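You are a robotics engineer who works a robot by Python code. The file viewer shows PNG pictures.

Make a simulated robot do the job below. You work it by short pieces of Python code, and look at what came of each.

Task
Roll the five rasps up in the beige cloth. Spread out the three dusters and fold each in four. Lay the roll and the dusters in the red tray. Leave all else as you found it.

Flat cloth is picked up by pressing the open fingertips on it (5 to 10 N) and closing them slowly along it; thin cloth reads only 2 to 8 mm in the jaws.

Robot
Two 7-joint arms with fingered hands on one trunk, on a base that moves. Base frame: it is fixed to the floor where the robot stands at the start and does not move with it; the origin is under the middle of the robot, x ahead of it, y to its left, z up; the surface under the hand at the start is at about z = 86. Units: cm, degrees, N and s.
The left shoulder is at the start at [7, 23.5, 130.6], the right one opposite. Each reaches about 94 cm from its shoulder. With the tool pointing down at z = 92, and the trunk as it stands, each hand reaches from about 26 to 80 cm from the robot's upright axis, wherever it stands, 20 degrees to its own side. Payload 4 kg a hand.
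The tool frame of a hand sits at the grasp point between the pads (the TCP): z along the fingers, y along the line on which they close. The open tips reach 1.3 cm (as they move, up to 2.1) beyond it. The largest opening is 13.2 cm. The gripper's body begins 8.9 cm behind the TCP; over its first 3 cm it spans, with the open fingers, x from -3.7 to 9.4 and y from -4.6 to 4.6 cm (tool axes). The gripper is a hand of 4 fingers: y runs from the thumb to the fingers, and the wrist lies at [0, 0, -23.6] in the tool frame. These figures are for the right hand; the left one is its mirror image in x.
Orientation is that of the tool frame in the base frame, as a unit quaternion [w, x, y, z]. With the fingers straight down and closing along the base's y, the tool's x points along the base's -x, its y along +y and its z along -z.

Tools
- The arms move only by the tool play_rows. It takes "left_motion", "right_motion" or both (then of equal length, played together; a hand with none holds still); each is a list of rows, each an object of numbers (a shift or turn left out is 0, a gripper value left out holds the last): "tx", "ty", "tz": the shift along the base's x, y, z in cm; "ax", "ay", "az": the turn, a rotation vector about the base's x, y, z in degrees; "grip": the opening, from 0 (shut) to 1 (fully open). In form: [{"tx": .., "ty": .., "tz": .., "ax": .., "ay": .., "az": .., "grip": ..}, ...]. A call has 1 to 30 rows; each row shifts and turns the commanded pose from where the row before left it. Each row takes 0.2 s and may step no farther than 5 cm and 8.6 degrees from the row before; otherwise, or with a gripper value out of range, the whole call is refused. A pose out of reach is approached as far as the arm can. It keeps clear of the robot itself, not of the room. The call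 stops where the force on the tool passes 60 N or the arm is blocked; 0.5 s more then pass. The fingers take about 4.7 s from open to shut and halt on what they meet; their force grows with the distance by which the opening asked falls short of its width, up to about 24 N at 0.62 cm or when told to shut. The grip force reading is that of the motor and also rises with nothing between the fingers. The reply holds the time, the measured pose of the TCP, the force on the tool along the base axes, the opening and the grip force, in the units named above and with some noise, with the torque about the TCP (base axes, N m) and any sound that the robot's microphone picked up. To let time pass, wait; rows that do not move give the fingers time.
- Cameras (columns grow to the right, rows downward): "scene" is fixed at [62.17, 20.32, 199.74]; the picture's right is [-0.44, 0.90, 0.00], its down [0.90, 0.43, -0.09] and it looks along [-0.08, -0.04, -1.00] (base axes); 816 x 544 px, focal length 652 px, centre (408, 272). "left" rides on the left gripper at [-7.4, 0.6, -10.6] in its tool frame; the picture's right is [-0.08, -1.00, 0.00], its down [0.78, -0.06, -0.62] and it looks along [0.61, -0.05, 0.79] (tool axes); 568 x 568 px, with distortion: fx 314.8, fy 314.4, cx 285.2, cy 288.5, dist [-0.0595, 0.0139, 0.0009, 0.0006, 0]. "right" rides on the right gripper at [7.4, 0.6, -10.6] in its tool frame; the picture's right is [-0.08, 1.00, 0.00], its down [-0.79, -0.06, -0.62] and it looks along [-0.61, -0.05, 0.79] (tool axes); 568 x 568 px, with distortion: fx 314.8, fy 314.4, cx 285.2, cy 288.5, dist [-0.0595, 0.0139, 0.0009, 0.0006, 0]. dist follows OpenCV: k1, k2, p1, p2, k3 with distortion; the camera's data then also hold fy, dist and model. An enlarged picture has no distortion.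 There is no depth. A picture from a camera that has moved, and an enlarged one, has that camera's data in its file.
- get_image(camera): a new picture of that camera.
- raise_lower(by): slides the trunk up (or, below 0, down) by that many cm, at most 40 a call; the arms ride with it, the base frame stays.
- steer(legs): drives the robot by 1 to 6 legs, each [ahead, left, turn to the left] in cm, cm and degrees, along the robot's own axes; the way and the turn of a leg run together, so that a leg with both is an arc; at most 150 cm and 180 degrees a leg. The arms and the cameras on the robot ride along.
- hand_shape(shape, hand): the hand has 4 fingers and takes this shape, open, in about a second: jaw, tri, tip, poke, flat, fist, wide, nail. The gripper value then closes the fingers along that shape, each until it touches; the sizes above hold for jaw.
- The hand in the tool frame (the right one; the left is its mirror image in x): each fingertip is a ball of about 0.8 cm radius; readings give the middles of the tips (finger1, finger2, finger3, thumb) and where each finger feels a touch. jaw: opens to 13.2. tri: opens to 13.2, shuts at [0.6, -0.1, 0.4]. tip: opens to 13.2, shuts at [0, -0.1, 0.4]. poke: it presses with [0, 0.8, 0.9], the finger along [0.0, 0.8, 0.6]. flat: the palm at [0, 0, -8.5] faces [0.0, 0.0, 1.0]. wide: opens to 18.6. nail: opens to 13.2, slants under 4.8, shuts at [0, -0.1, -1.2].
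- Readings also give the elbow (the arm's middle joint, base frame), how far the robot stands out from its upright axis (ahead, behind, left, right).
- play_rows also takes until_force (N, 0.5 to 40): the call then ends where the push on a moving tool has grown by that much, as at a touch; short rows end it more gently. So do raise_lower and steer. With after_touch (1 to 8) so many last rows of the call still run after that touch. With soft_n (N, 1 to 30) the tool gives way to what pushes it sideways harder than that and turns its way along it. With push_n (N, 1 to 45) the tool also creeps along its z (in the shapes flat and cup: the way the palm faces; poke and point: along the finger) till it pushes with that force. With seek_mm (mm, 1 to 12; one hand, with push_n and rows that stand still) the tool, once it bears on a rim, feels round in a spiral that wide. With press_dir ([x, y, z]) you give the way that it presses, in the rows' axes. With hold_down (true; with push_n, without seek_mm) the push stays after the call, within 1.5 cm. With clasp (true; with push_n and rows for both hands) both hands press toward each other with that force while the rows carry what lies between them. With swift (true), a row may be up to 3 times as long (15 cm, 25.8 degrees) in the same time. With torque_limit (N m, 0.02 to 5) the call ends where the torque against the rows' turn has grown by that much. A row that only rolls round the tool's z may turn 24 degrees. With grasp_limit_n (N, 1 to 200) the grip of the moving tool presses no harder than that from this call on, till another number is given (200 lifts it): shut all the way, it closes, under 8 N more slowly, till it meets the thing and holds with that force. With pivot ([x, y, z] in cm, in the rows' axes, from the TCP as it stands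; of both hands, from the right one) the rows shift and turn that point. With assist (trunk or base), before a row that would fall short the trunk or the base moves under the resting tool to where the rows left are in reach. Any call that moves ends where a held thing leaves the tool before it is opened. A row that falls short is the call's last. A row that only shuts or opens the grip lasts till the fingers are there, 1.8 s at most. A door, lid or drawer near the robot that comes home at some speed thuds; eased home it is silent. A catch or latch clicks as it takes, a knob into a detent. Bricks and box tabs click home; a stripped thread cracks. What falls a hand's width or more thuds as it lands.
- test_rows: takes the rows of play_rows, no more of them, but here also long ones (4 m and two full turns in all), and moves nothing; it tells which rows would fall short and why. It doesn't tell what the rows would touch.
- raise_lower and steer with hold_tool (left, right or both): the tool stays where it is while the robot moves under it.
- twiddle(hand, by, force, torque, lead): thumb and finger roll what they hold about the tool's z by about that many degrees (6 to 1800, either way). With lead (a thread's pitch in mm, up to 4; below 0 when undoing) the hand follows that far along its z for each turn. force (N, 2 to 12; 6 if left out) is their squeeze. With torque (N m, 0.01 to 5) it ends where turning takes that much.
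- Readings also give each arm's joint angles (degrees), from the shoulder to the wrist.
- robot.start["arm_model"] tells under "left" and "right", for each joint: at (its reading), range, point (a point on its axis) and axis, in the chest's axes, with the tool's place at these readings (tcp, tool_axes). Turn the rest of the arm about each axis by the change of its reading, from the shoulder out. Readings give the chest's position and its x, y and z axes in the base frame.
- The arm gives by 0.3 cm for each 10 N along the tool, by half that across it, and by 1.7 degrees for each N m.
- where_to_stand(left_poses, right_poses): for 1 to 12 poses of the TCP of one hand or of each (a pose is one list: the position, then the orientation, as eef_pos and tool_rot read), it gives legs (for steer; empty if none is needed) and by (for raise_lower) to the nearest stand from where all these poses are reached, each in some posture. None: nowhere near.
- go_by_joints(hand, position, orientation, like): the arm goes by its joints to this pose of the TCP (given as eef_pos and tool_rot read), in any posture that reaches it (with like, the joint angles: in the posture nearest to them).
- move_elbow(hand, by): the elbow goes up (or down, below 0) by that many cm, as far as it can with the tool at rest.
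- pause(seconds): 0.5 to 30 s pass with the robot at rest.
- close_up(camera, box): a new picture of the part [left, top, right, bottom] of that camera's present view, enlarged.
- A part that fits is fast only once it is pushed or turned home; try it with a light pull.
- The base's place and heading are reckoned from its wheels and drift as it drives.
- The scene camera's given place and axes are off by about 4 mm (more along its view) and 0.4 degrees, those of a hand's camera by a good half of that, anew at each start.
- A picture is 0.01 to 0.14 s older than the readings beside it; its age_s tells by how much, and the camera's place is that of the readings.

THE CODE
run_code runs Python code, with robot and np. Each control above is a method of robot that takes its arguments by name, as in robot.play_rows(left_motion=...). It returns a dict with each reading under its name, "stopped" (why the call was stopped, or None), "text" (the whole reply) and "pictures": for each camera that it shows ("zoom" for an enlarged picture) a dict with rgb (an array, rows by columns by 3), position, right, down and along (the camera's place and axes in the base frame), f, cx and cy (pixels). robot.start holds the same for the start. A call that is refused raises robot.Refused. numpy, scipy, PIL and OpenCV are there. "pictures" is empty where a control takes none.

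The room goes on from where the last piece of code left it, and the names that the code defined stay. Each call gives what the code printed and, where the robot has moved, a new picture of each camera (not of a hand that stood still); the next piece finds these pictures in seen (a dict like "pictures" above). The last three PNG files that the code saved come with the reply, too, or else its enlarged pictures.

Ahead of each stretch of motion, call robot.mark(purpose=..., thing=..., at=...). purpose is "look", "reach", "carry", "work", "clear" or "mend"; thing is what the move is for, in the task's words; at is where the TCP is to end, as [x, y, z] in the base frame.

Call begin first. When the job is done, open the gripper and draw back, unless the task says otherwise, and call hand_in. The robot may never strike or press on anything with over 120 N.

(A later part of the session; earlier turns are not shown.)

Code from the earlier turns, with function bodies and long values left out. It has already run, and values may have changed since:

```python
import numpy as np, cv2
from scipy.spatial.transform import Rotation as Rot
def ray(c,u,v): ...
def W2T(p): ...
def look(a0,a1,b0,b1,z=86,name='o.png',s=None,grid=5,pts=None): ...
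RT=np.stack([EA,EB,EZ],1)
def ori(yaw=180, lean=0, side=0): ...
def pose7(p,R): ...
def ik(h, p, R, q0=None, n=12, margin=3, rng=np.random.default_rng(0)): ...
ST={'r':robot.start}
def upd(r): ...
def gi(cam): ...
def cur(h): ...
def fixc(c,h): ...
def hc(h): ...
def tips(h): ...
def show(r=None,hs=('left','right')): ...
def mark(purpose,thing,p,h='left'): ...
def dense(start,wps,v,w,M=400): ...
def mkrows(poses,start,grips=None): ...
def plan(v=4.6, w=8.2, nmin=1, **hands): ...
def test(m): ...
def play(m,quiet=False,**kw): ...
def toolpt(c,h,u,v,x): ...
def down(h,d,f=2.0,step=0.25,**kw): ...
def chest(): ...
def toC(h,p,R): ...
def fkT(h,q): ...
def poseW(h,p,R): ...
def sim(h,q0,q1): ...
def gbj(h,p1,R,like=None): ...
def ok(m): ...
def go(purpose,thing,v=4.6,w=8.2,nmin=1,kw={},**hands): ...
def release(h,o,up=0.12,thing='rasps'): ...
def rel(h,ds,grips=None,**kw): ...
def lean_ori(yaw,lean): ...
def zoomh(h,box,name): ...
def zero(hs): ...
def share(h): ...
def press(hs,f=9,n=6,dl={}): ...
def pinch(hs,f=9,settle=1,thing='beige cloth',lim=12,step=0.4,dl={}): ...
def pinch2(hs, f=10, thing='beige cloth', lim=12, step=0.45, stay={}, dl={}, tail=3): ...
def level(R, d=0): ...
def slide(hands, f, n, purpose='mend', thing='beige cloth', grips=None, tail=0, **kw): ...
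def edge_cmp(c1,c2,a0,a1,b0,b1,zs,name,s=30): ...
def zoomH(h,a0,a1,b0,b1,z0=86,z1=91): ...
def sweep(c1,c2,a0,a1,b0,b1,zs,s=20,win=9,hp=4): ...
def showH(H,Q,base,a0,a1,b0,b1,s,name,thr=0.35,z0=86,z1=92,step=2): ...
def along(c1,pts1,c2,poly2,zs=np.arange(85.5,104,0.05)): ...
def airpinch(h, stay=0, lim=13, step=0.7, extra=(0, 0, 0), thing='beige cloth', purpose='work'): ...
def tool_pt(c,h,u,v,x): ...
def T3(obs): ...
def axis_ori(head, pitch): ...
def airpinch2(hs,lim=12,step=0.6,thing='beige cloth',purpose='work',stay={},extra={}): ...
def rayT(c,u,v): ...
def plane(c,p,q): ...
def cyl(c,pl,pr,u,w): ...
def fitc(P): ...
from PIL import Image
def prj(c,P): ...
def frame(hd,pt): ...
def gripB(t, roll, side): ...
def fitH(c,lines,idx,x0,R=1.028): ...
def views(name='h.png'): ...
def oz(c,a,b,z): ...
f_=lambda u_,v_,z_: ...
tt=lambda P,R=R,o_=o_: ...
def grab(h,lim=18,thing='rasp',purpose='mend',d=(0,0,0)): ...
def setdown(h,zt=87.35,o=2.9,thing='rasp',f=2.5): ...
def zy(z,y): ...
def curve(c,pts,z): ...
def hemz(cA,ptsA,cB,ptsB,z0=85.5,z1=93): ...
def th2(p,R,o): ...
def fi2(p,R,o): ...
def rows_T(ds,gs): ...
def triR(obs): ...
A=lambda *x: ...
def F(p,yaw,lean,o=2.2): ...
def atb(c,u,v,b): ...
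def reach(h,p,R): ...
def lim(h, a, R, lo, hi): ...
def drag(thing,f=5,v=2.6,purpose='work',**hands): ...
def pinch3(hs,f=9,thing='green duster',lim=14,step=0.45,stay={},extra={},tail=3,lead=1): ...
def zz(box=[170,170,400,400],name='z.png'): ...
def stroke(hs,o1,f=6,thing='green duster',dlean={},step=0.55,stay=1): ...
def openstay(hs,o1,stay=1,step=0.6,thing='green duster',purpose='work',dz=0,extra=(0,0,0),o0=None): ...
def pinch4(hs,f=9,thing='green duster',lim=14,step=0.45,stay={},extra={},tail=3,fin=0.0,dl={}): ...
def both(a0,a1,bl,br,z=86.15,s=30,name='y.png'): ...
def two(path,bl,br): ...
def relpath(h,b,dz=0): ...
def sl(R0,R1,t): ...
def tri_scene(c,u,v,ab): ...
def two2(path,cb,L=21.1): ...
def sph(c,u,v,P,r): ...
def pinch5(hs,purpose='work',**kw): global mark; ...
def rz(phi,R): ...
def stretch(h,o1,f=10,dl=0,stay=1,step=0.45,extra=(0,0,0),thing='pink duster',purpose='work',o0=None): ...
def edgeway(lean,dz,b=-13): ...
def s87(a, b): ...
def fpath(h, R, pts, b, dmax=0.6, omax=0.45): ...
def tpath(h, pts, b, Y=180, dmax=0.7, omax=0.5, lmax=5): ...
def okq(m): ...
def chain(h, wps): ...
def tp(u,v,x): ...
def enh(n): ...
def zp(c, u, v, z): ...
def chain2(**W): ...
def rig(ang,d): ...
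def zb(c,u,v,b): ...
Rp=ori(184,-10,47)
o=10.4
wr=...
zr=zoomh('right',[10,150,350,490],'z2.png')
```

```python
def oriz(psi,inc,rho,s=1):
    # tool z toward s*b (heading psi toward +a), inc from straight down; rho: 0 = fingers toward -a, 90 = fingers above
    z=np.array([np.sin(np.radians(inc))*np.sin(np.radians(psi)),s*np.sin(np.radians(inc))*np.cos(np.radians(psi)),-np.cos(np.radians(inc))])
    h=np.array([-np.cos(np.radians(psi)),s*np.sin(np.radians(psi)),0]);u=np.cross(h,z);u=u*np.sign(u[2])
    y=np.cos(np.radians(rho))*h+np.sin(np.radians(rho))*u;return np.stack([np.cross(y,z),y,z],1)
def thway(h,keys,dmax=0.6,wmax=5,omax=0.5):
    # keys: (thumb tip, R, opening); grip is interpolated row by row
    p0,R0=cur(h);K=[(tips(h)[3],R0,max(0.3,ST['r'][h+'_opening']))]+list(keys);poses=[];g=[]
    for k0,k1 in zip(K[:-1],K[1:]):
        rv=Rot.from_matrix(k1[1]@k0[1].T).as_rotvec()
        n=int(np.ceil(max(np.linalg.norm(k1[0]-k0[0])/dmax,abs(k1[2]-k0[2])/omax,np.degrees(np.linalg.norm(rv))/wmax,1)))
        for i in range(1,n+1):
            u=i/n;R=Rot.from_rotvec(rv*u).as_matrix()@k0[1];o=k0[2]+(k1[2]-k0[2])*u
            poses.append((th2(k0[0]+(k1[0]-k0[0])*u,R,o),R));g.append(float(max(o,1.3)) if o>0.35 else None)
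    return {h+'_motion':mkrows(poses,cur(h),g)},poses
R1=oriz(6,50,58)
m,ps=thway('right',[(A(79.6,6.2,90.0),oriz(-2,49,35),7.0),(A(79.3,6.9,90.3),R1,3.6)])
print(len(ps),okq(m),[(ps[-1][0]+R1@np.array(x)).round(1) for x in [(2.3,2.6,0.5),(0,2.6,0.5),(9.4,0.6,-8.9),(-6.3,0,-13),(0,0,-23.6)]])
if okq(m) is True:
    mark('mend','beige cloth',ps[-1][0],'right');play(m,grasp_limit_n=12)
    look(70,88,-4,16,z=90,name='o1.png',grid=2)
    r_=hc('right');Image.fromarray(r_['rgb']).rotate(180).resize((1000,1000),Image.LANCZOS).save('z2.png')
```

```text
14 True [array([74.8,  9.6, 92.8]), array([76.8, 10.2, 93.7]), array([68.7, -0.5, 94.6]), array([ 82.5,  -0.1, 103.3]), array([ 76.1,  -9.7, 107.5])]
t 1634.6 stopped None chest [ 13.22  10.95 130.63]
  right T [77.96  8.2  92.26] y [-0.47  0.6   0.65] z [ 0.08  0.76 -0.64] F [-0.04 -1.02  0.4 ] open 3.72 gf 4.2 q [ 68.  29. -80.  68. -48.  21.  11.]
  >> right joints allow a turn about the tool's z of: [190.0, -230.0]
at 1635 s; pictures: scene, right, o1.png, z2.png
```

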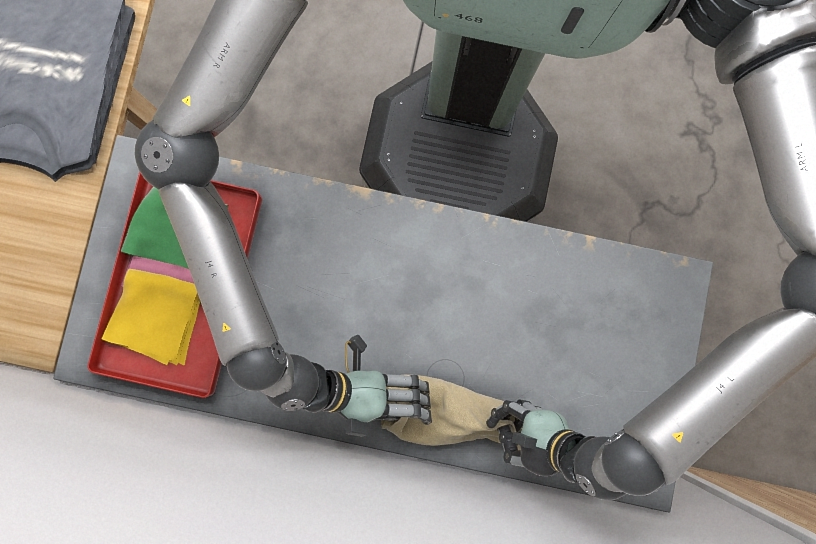

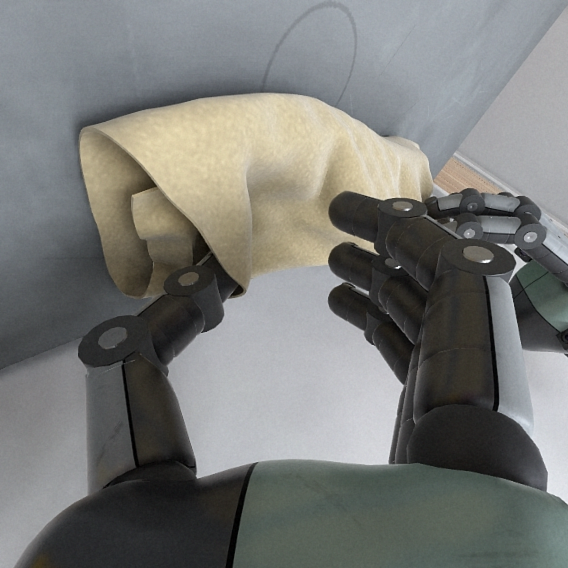

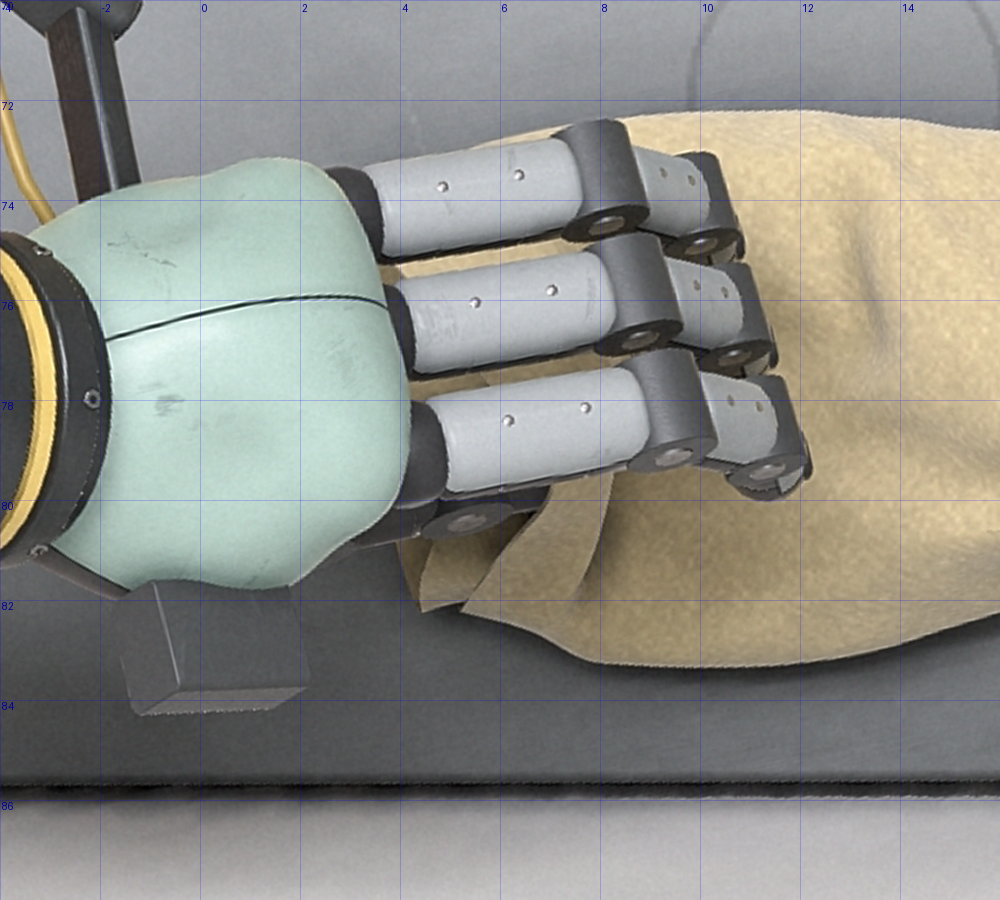

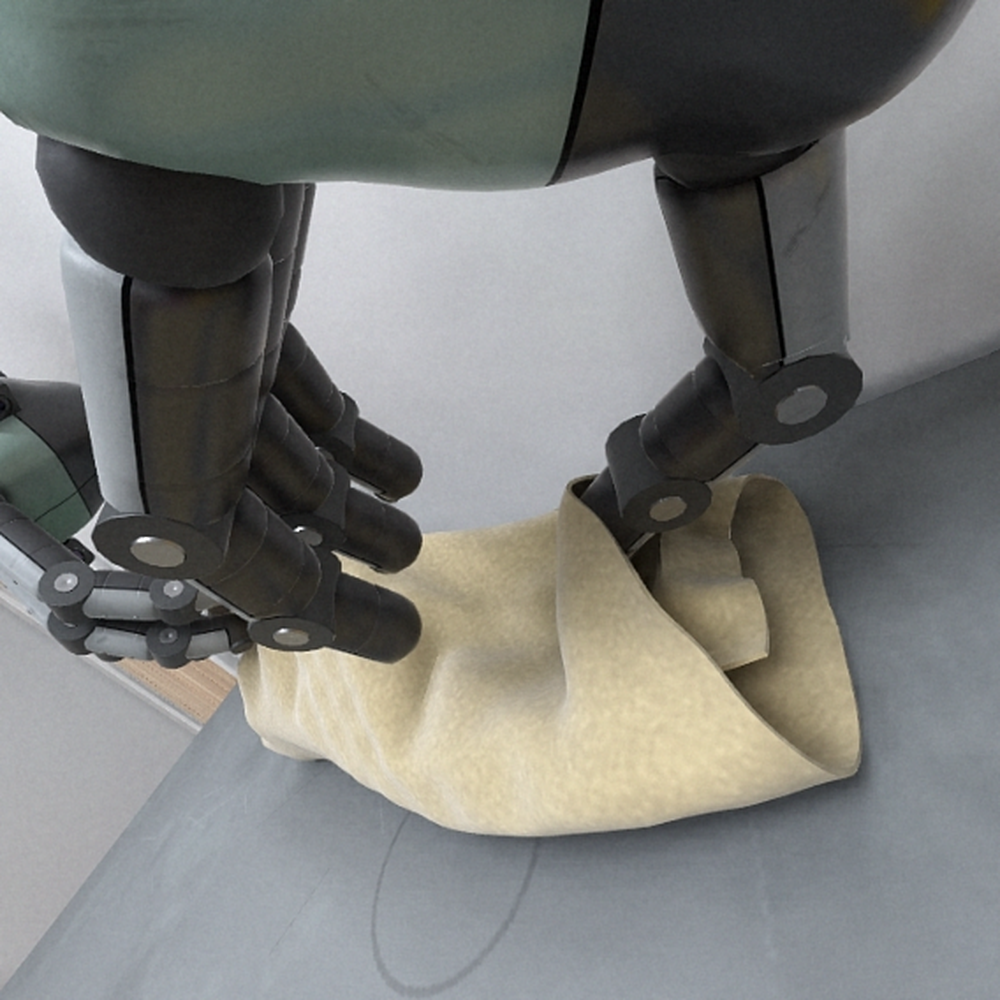

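```python
r=airpinch2(['right'],lim=12,step=0.5,thing='beige cloth',purpose='mend',stay={'right':1})
print(tips('right').round(2))
r_=hc('right');Image.fromarray(r_['rgb']).rotate(180).resize((1000,1000),Image.LANCZOS).save('z2.png')
```

```text
t 1636.8 stopped None chest [ 13.22  10.94 130.63]
  right T [78.71  7.19 91.25] y [-0.47  0.6   0.65] z [ 0.08  0.76 -0.64] F [-0.69 -1.17  0.8 ] open 0.09 gf 0.2 q [ 68.  28. -81.  64. -48.  23.   8.]
  >> left_mean force: [-0.49, 0.24, -1.13] | right_mean force: [-0.19, -1.03, 1.02] | right joints allow a turn about the tool's z of: [190.0, -230.0]
right [[2.34, 0.81, 0.51], [0.02, 0.72, 0.5], [-2.26, 0.37, 0.52], [0.0, -1.09, 0.37]]
[[76.31  7.48 90.5 ]
 [78.39  8.   91.39]
 [80.56  8.38 92.07]
 [79.25  6.83 90.3 ]]
at 1637 s; pictures: scene, right, z2.png
```

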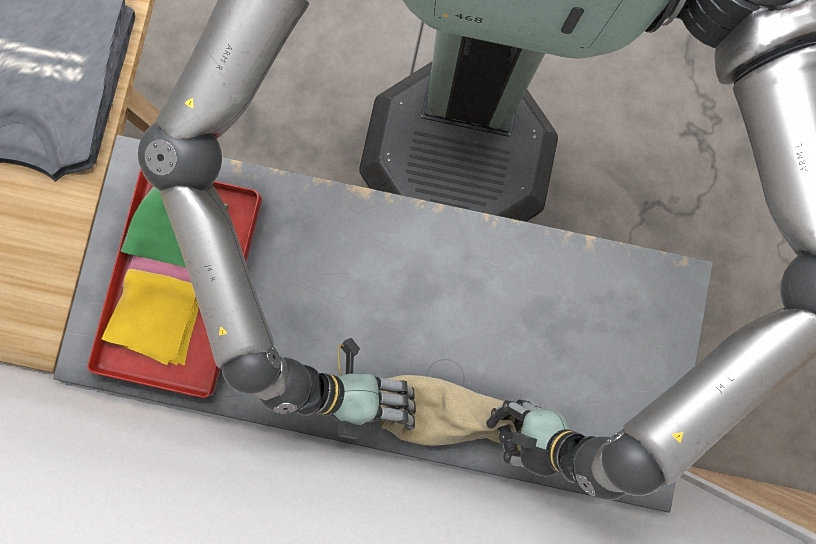

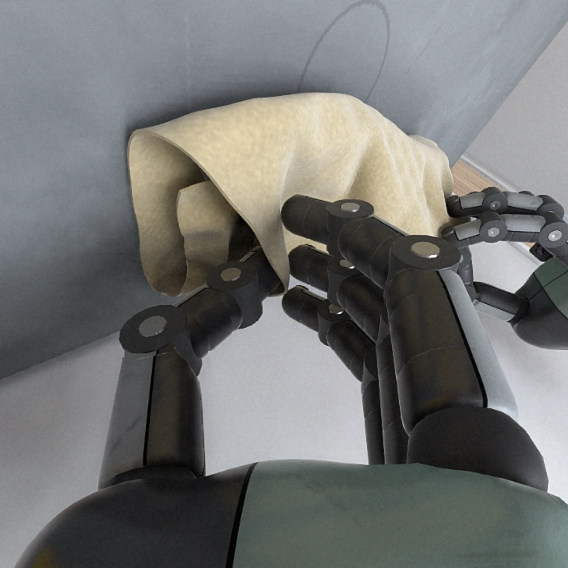

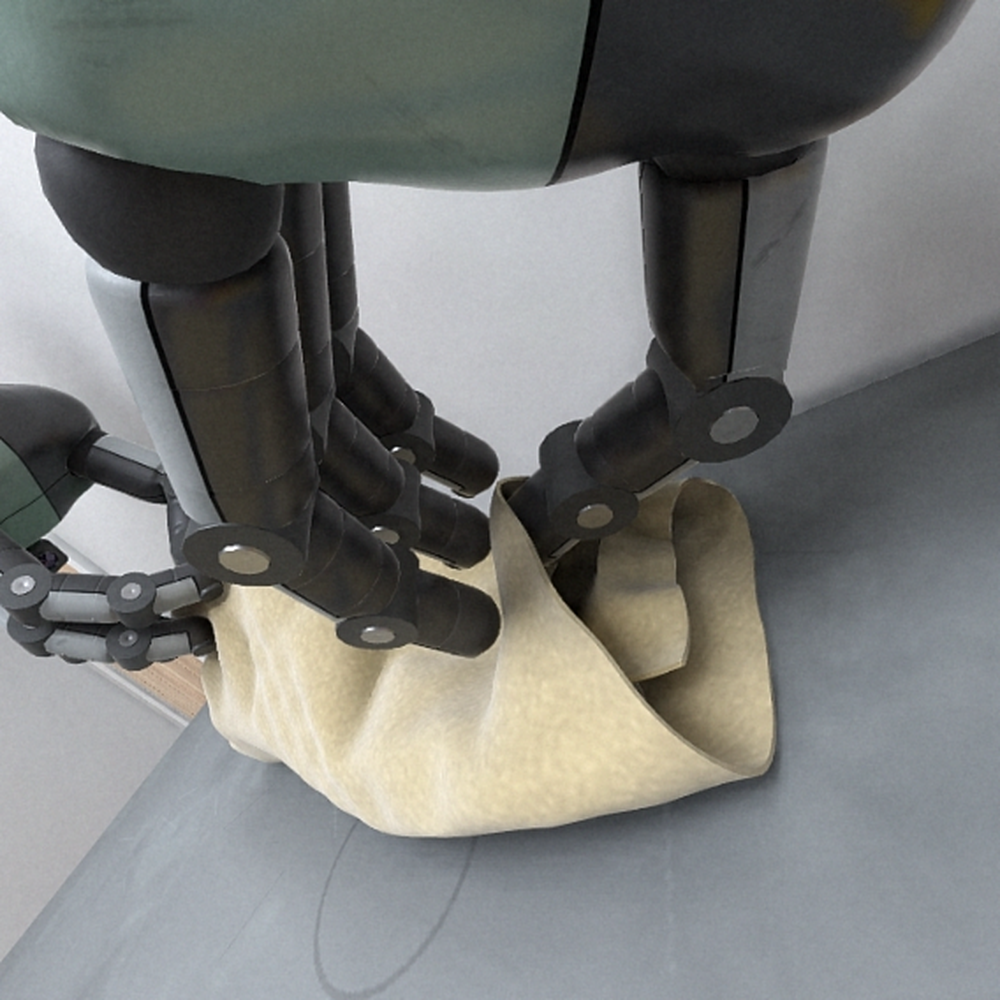

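```python
mark('mend','beige cloth',cur('right')[0],'right')
rel('right',[(0,0,0)]*2,[0,0],grasp_limit_n=13)
p,R=cur('right')
go('mend','beige cloth',v=0.6,w=3,kw=dict(until_force=4),right=[(A(79.3,5.0,92.0),oriz(12,50,58),None),(A(81.3,4.6,91.6),oriz(22,50,58),None)])
show(ST['r'],['left'])
look(70,88,-4,30,z=89,name='o1.png',grid=2)
r_=hc('right');Image.fromarray(r_['rgb']).rotate(180).resize((1000,1000),Image.LANCZOS).save('z2.png')
```

```text
t 1637.7 stopped None chest [ 13.22  10.94 130.63]
  right T [78.71  7.19 91.26] y [-0.47  0.6   0.65] z [ 0.08  0.76 -0.64] F [-0.48 -1.12  1.1 ] open 0.0 gf 12.5 q [ 68.  28. -81.  64. -48.  23.   9.]
  >> left_mean force: [-0.58, 0.26, -1.19] | right_mean force: [-0.18, -1.13, 0.99] | right joints allow a turn about the tool's z of: [190.0, -230.0]
t 1640.5 stopped None chest [ 13.18  10.93 130.45]
  right T [81.26  4.6  91.57] y [-0.29  0.7   0.65] z [ 0.29  0.71 -0.64] F [-0.48 -0.71  0.8 ] open 0.0 gf 12.9 q [ 64.  35. -77.  74. -40.  10.  22.]
  >> right joints allow a turn about the tool's z of: [190.0, -230.0]
t 1640.5 stopped None chest [ 13.18  10.93 130.45]
  left T [77.1  22.94 93.68] y [-1.    0.01  0.01] z [-0.02 -0.41 -0.91] F [-0.39  0.09 -0.9 ] open 0.0 gf 15.0 q [  93.   30. -110.   71.  -56.   26.  -43.]
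  >> right joints allow a turn about the tool's z of: [190.0, -230.0]
at 1641 s; pictures: scene, right, o1.png, z2.png
```

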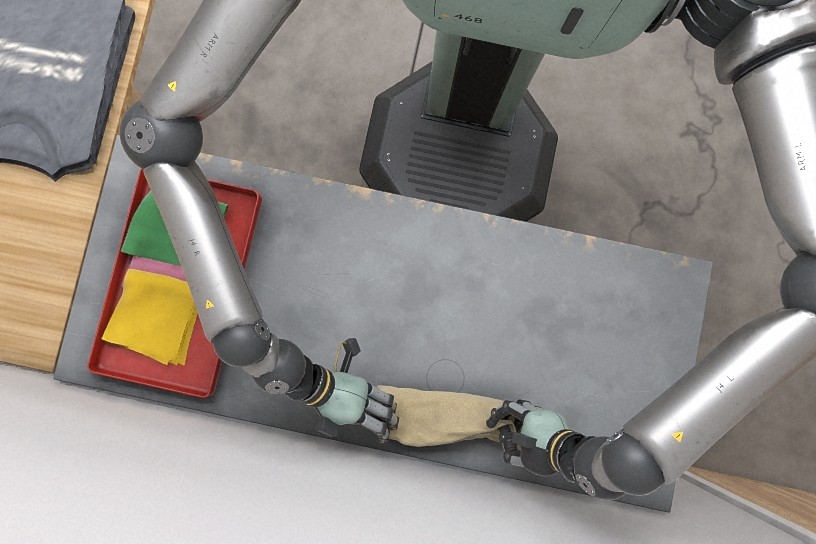

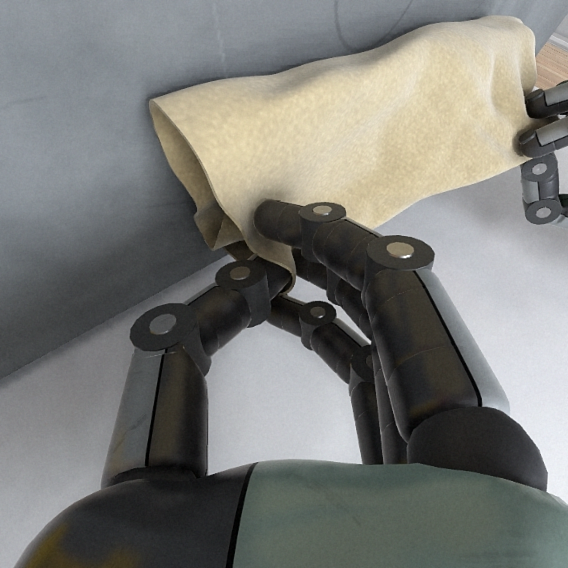

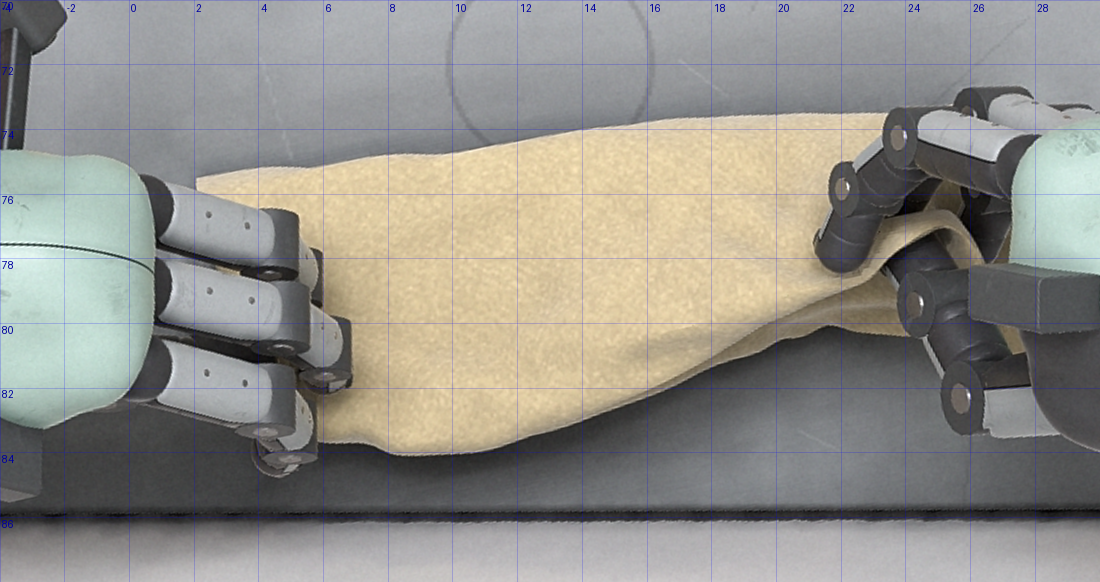

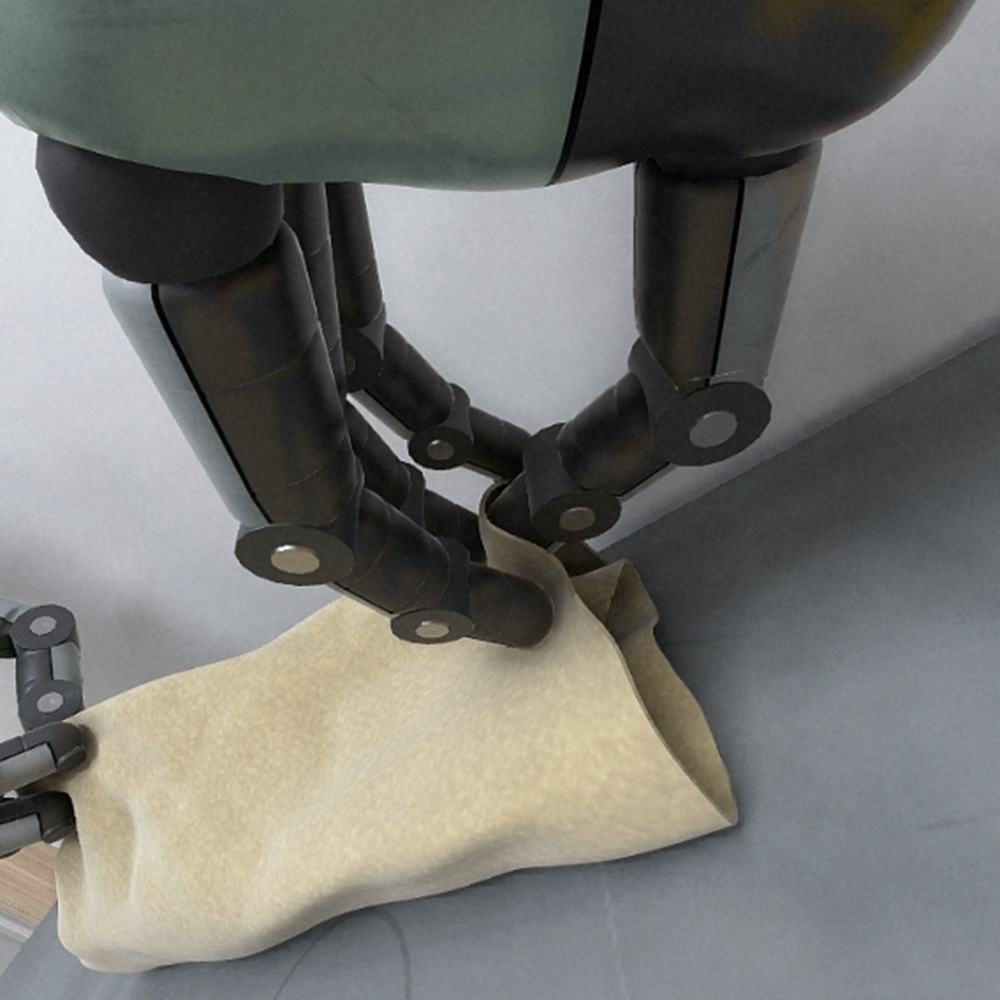

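```python
p,R=cur('left')
mark('mend','beige cloth',p+A(0,0,-0.6),'left')
rel('left',[(0,0,-0.3),(0,0,-0.3),(0,0,0),(0,0,0),(0,0,0)],[None,None,1.3,1.6,1.6])
print(tips('left').round(2))
l_=hc('left');Image.fromarray(l_['rgb']).rotate(180).resize((1000,1000),Image.LANCZOS).save('z1.png')
zl=zoomh('left',[170,20,470,320],'z2.png');enh('z2.png')
look(70,88,-4,32,z=90,name='o1.png',grid=2)
```

```text
t 1642.3 stopped None chest [ 13.18  10.92 130.45]
  left T [77.08 22.96 93.12] y [-1.    0.01  0.01] z [-0.02 -0.41 -0.91] F [-0.75 -0.13 -0.1 ] open 1.55 gf 0.1 q [  92.   30. -111.   71.  -55.   26.  -43.]
  >> left_mean force: [-0.68, -0.36, -0.1] | right_mean force: [-0.16, -0.65, 0.77] | left joints allow a turn about the tool's z of: [150.0, -230.0]
[[75.63 24.83 91.71]
 [75.48 22.73 92.7 ]
 [75.54 20.7  93.63]
 [78.87 22.84 92.71]]
at 1642 s; pictures: scene, left, z1.png, z2.png, o1.png
```

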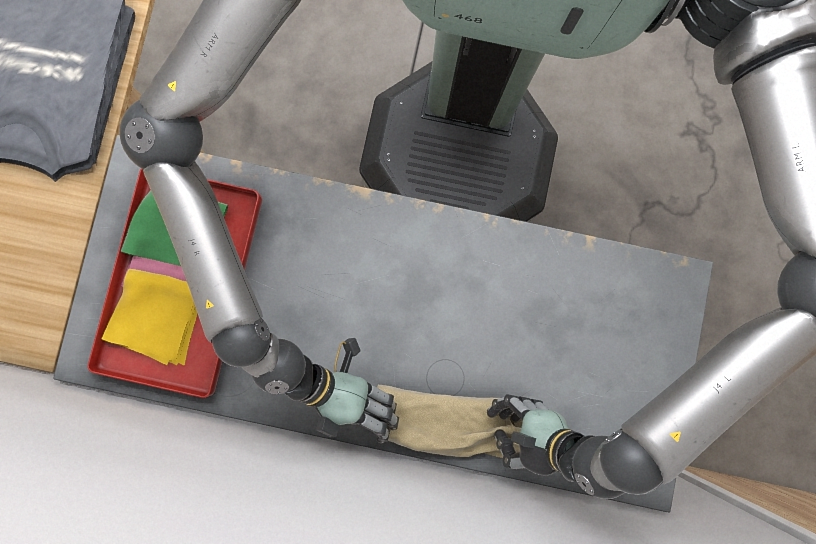

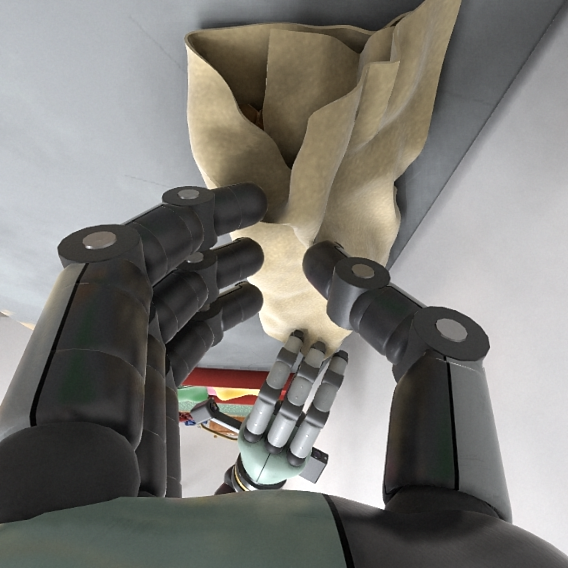

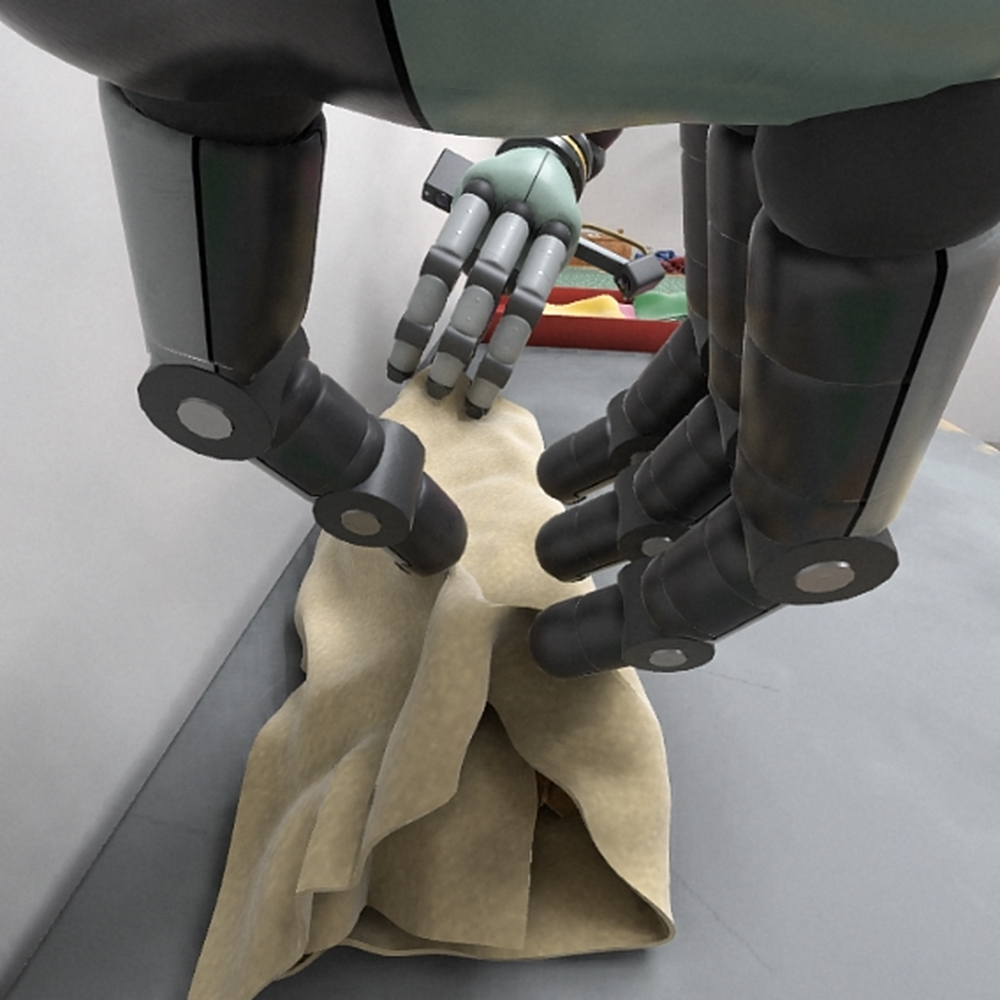

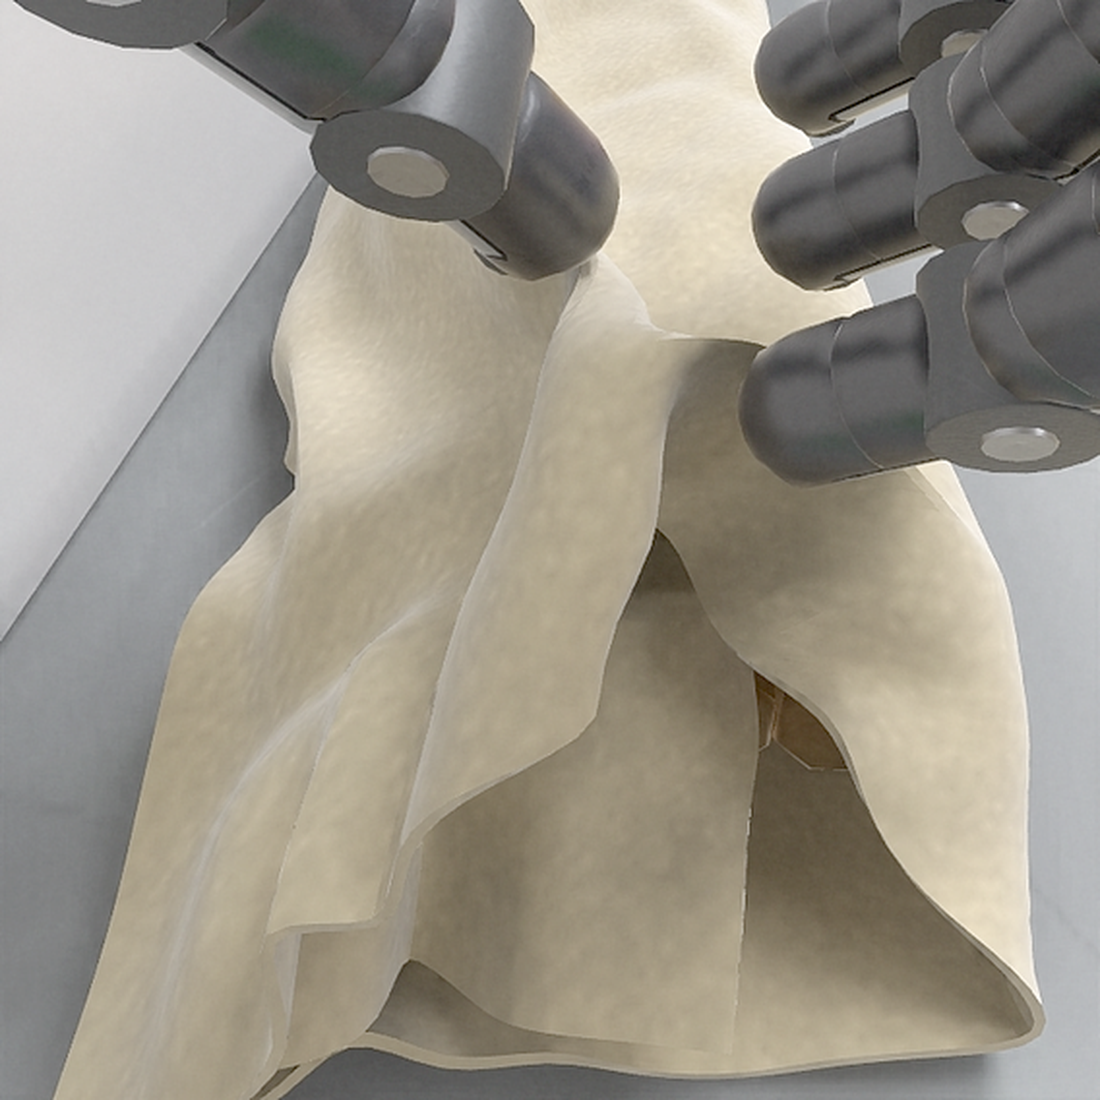

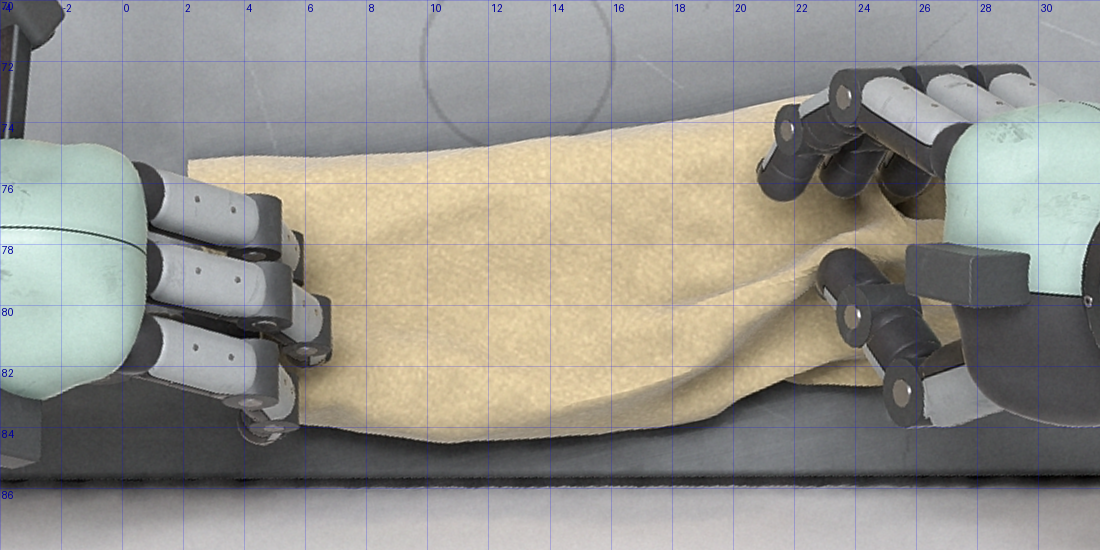

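```python
Rl2=oriz(10,50,40,-1)
wl=[(A(77.2,26,95),ori(180,0,-30),4.5),(th2(A(78.8,33.5,89.3),Rl2,5.5),Rl2,5.5)]
go('mend','beige cloth',v=2,w=6,left=wl)
print(tips('left').round(2))
look(70,88,10,36,z=89,name='o1.png',grid=1)
l_=hc('left');Image.fromarray(l_['rgb']).rotate(180).resize((1100,1100),Image.LANCZOS).save('z1.png')
```

```text
t 1646.0 stopped None chest [ 13.15  11.   130.43]
  left T [76.27 31.8  91.31] y [-0.69 -0.54  0.49] z [ 0.13 -0.75 -0.64] F [-0.63 -0.05 -0.2 ] open 5.41 gf 0.0 q [ 72.  50. -92.  70. -44.  38. -13.]
  >> left joints allow a turn about the tool's z of: [190.0, -210.0]
[[72.29 30.44 91.31]
 [73.86 29.54 92.74]
 [75.6  28.63 94.03]
 [78.86 33.54 89.25]]
at 1646 s; pictures: scene, left, o1.png, z1.png
```

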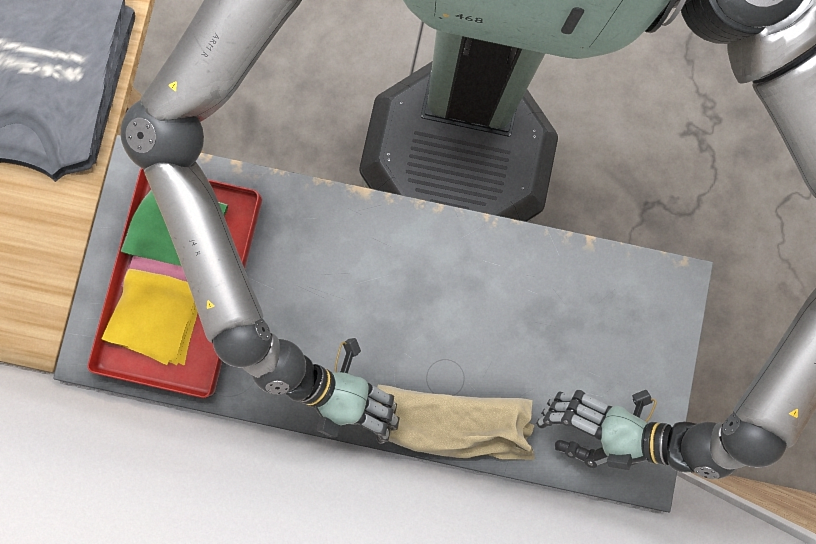

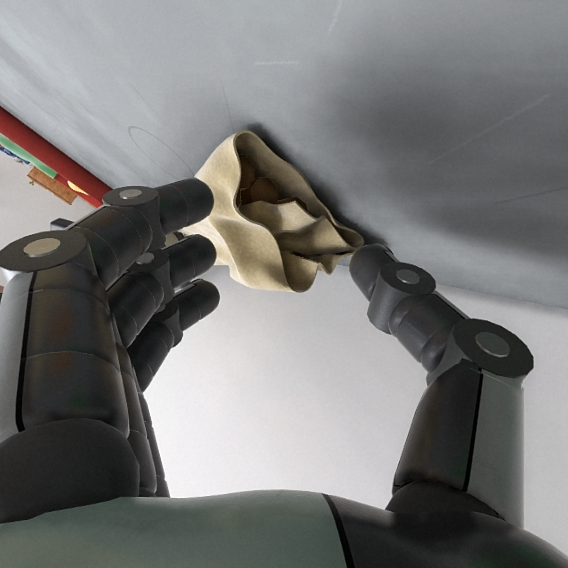

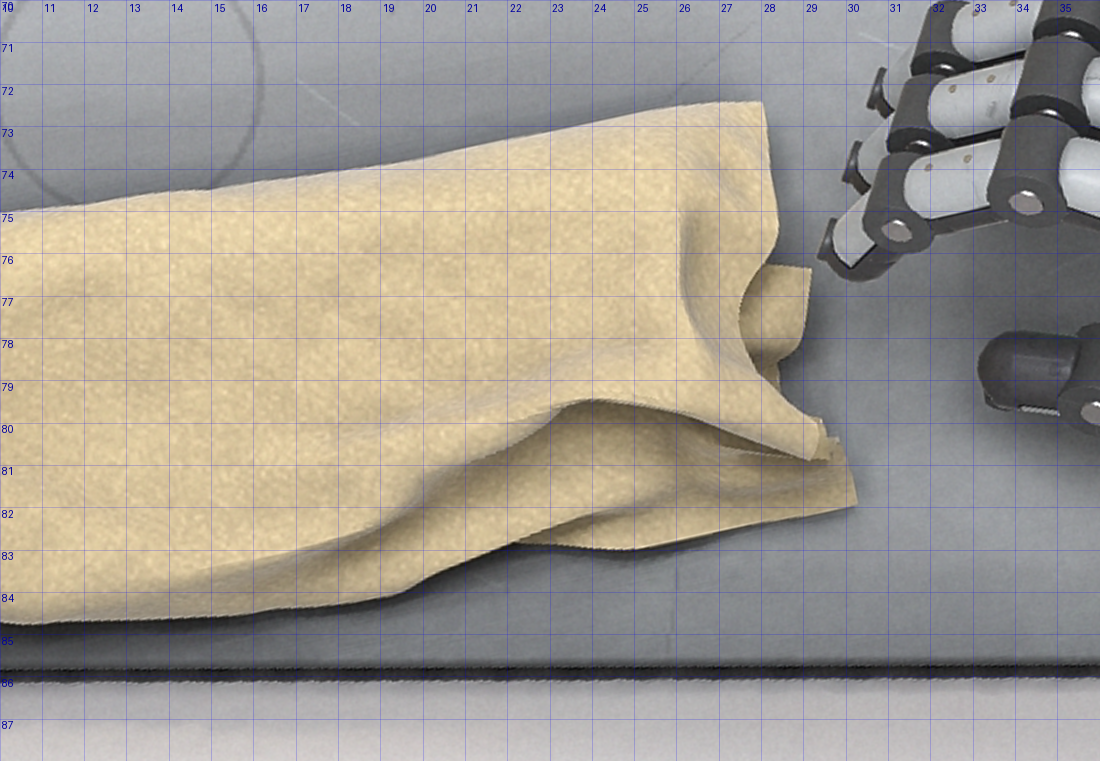

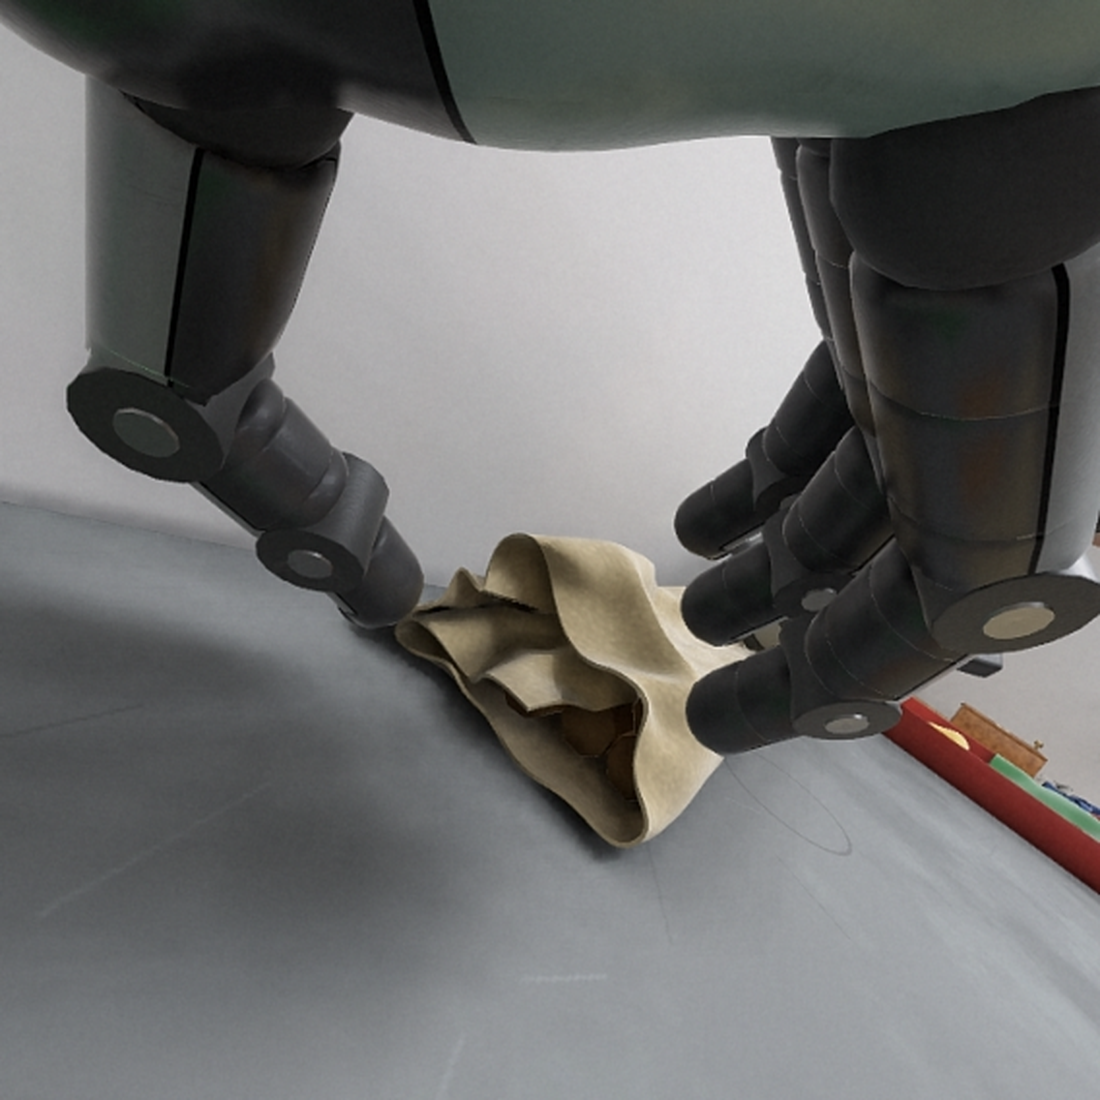

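```python
c,_=look(62,90,-6,42,z=88,name='o.png',grid=2)
l_,r_=views()
cz=zoomh('left',[100,100,468,468],'l.png');enh('l.png')
print(cur('left'),tips('left'),cur('right'),tips('right'))
```

```text
(array([76.27, 31.8 , 91.31]), array([[ 0.72, -0.69,  0.13],
       [-0.38, -0.54, -0.75],
       [ 0.59,  0.49, -0.64]])) [[72.29 30.44 91.31]
 [73.86 29.54 92.74]
 [75.6  28.63 94.03]
 [78.86 33.54 89.25]] (array([81.3 ,  4.65, 91.55]), array([[-0.91, -0.29,  0.29],
       [ 0.  ,  0.7 ,  0.71],
       [-0.41,  0.65, -0.64]])) [[79.37  4.51 90.19]
 [81.23  5.69 91.64]
 [83.62  4.27 91.96]
 [81.61  4.43 90.81]]
at 1646 s; pictures: o.png, h.png, l.png
```

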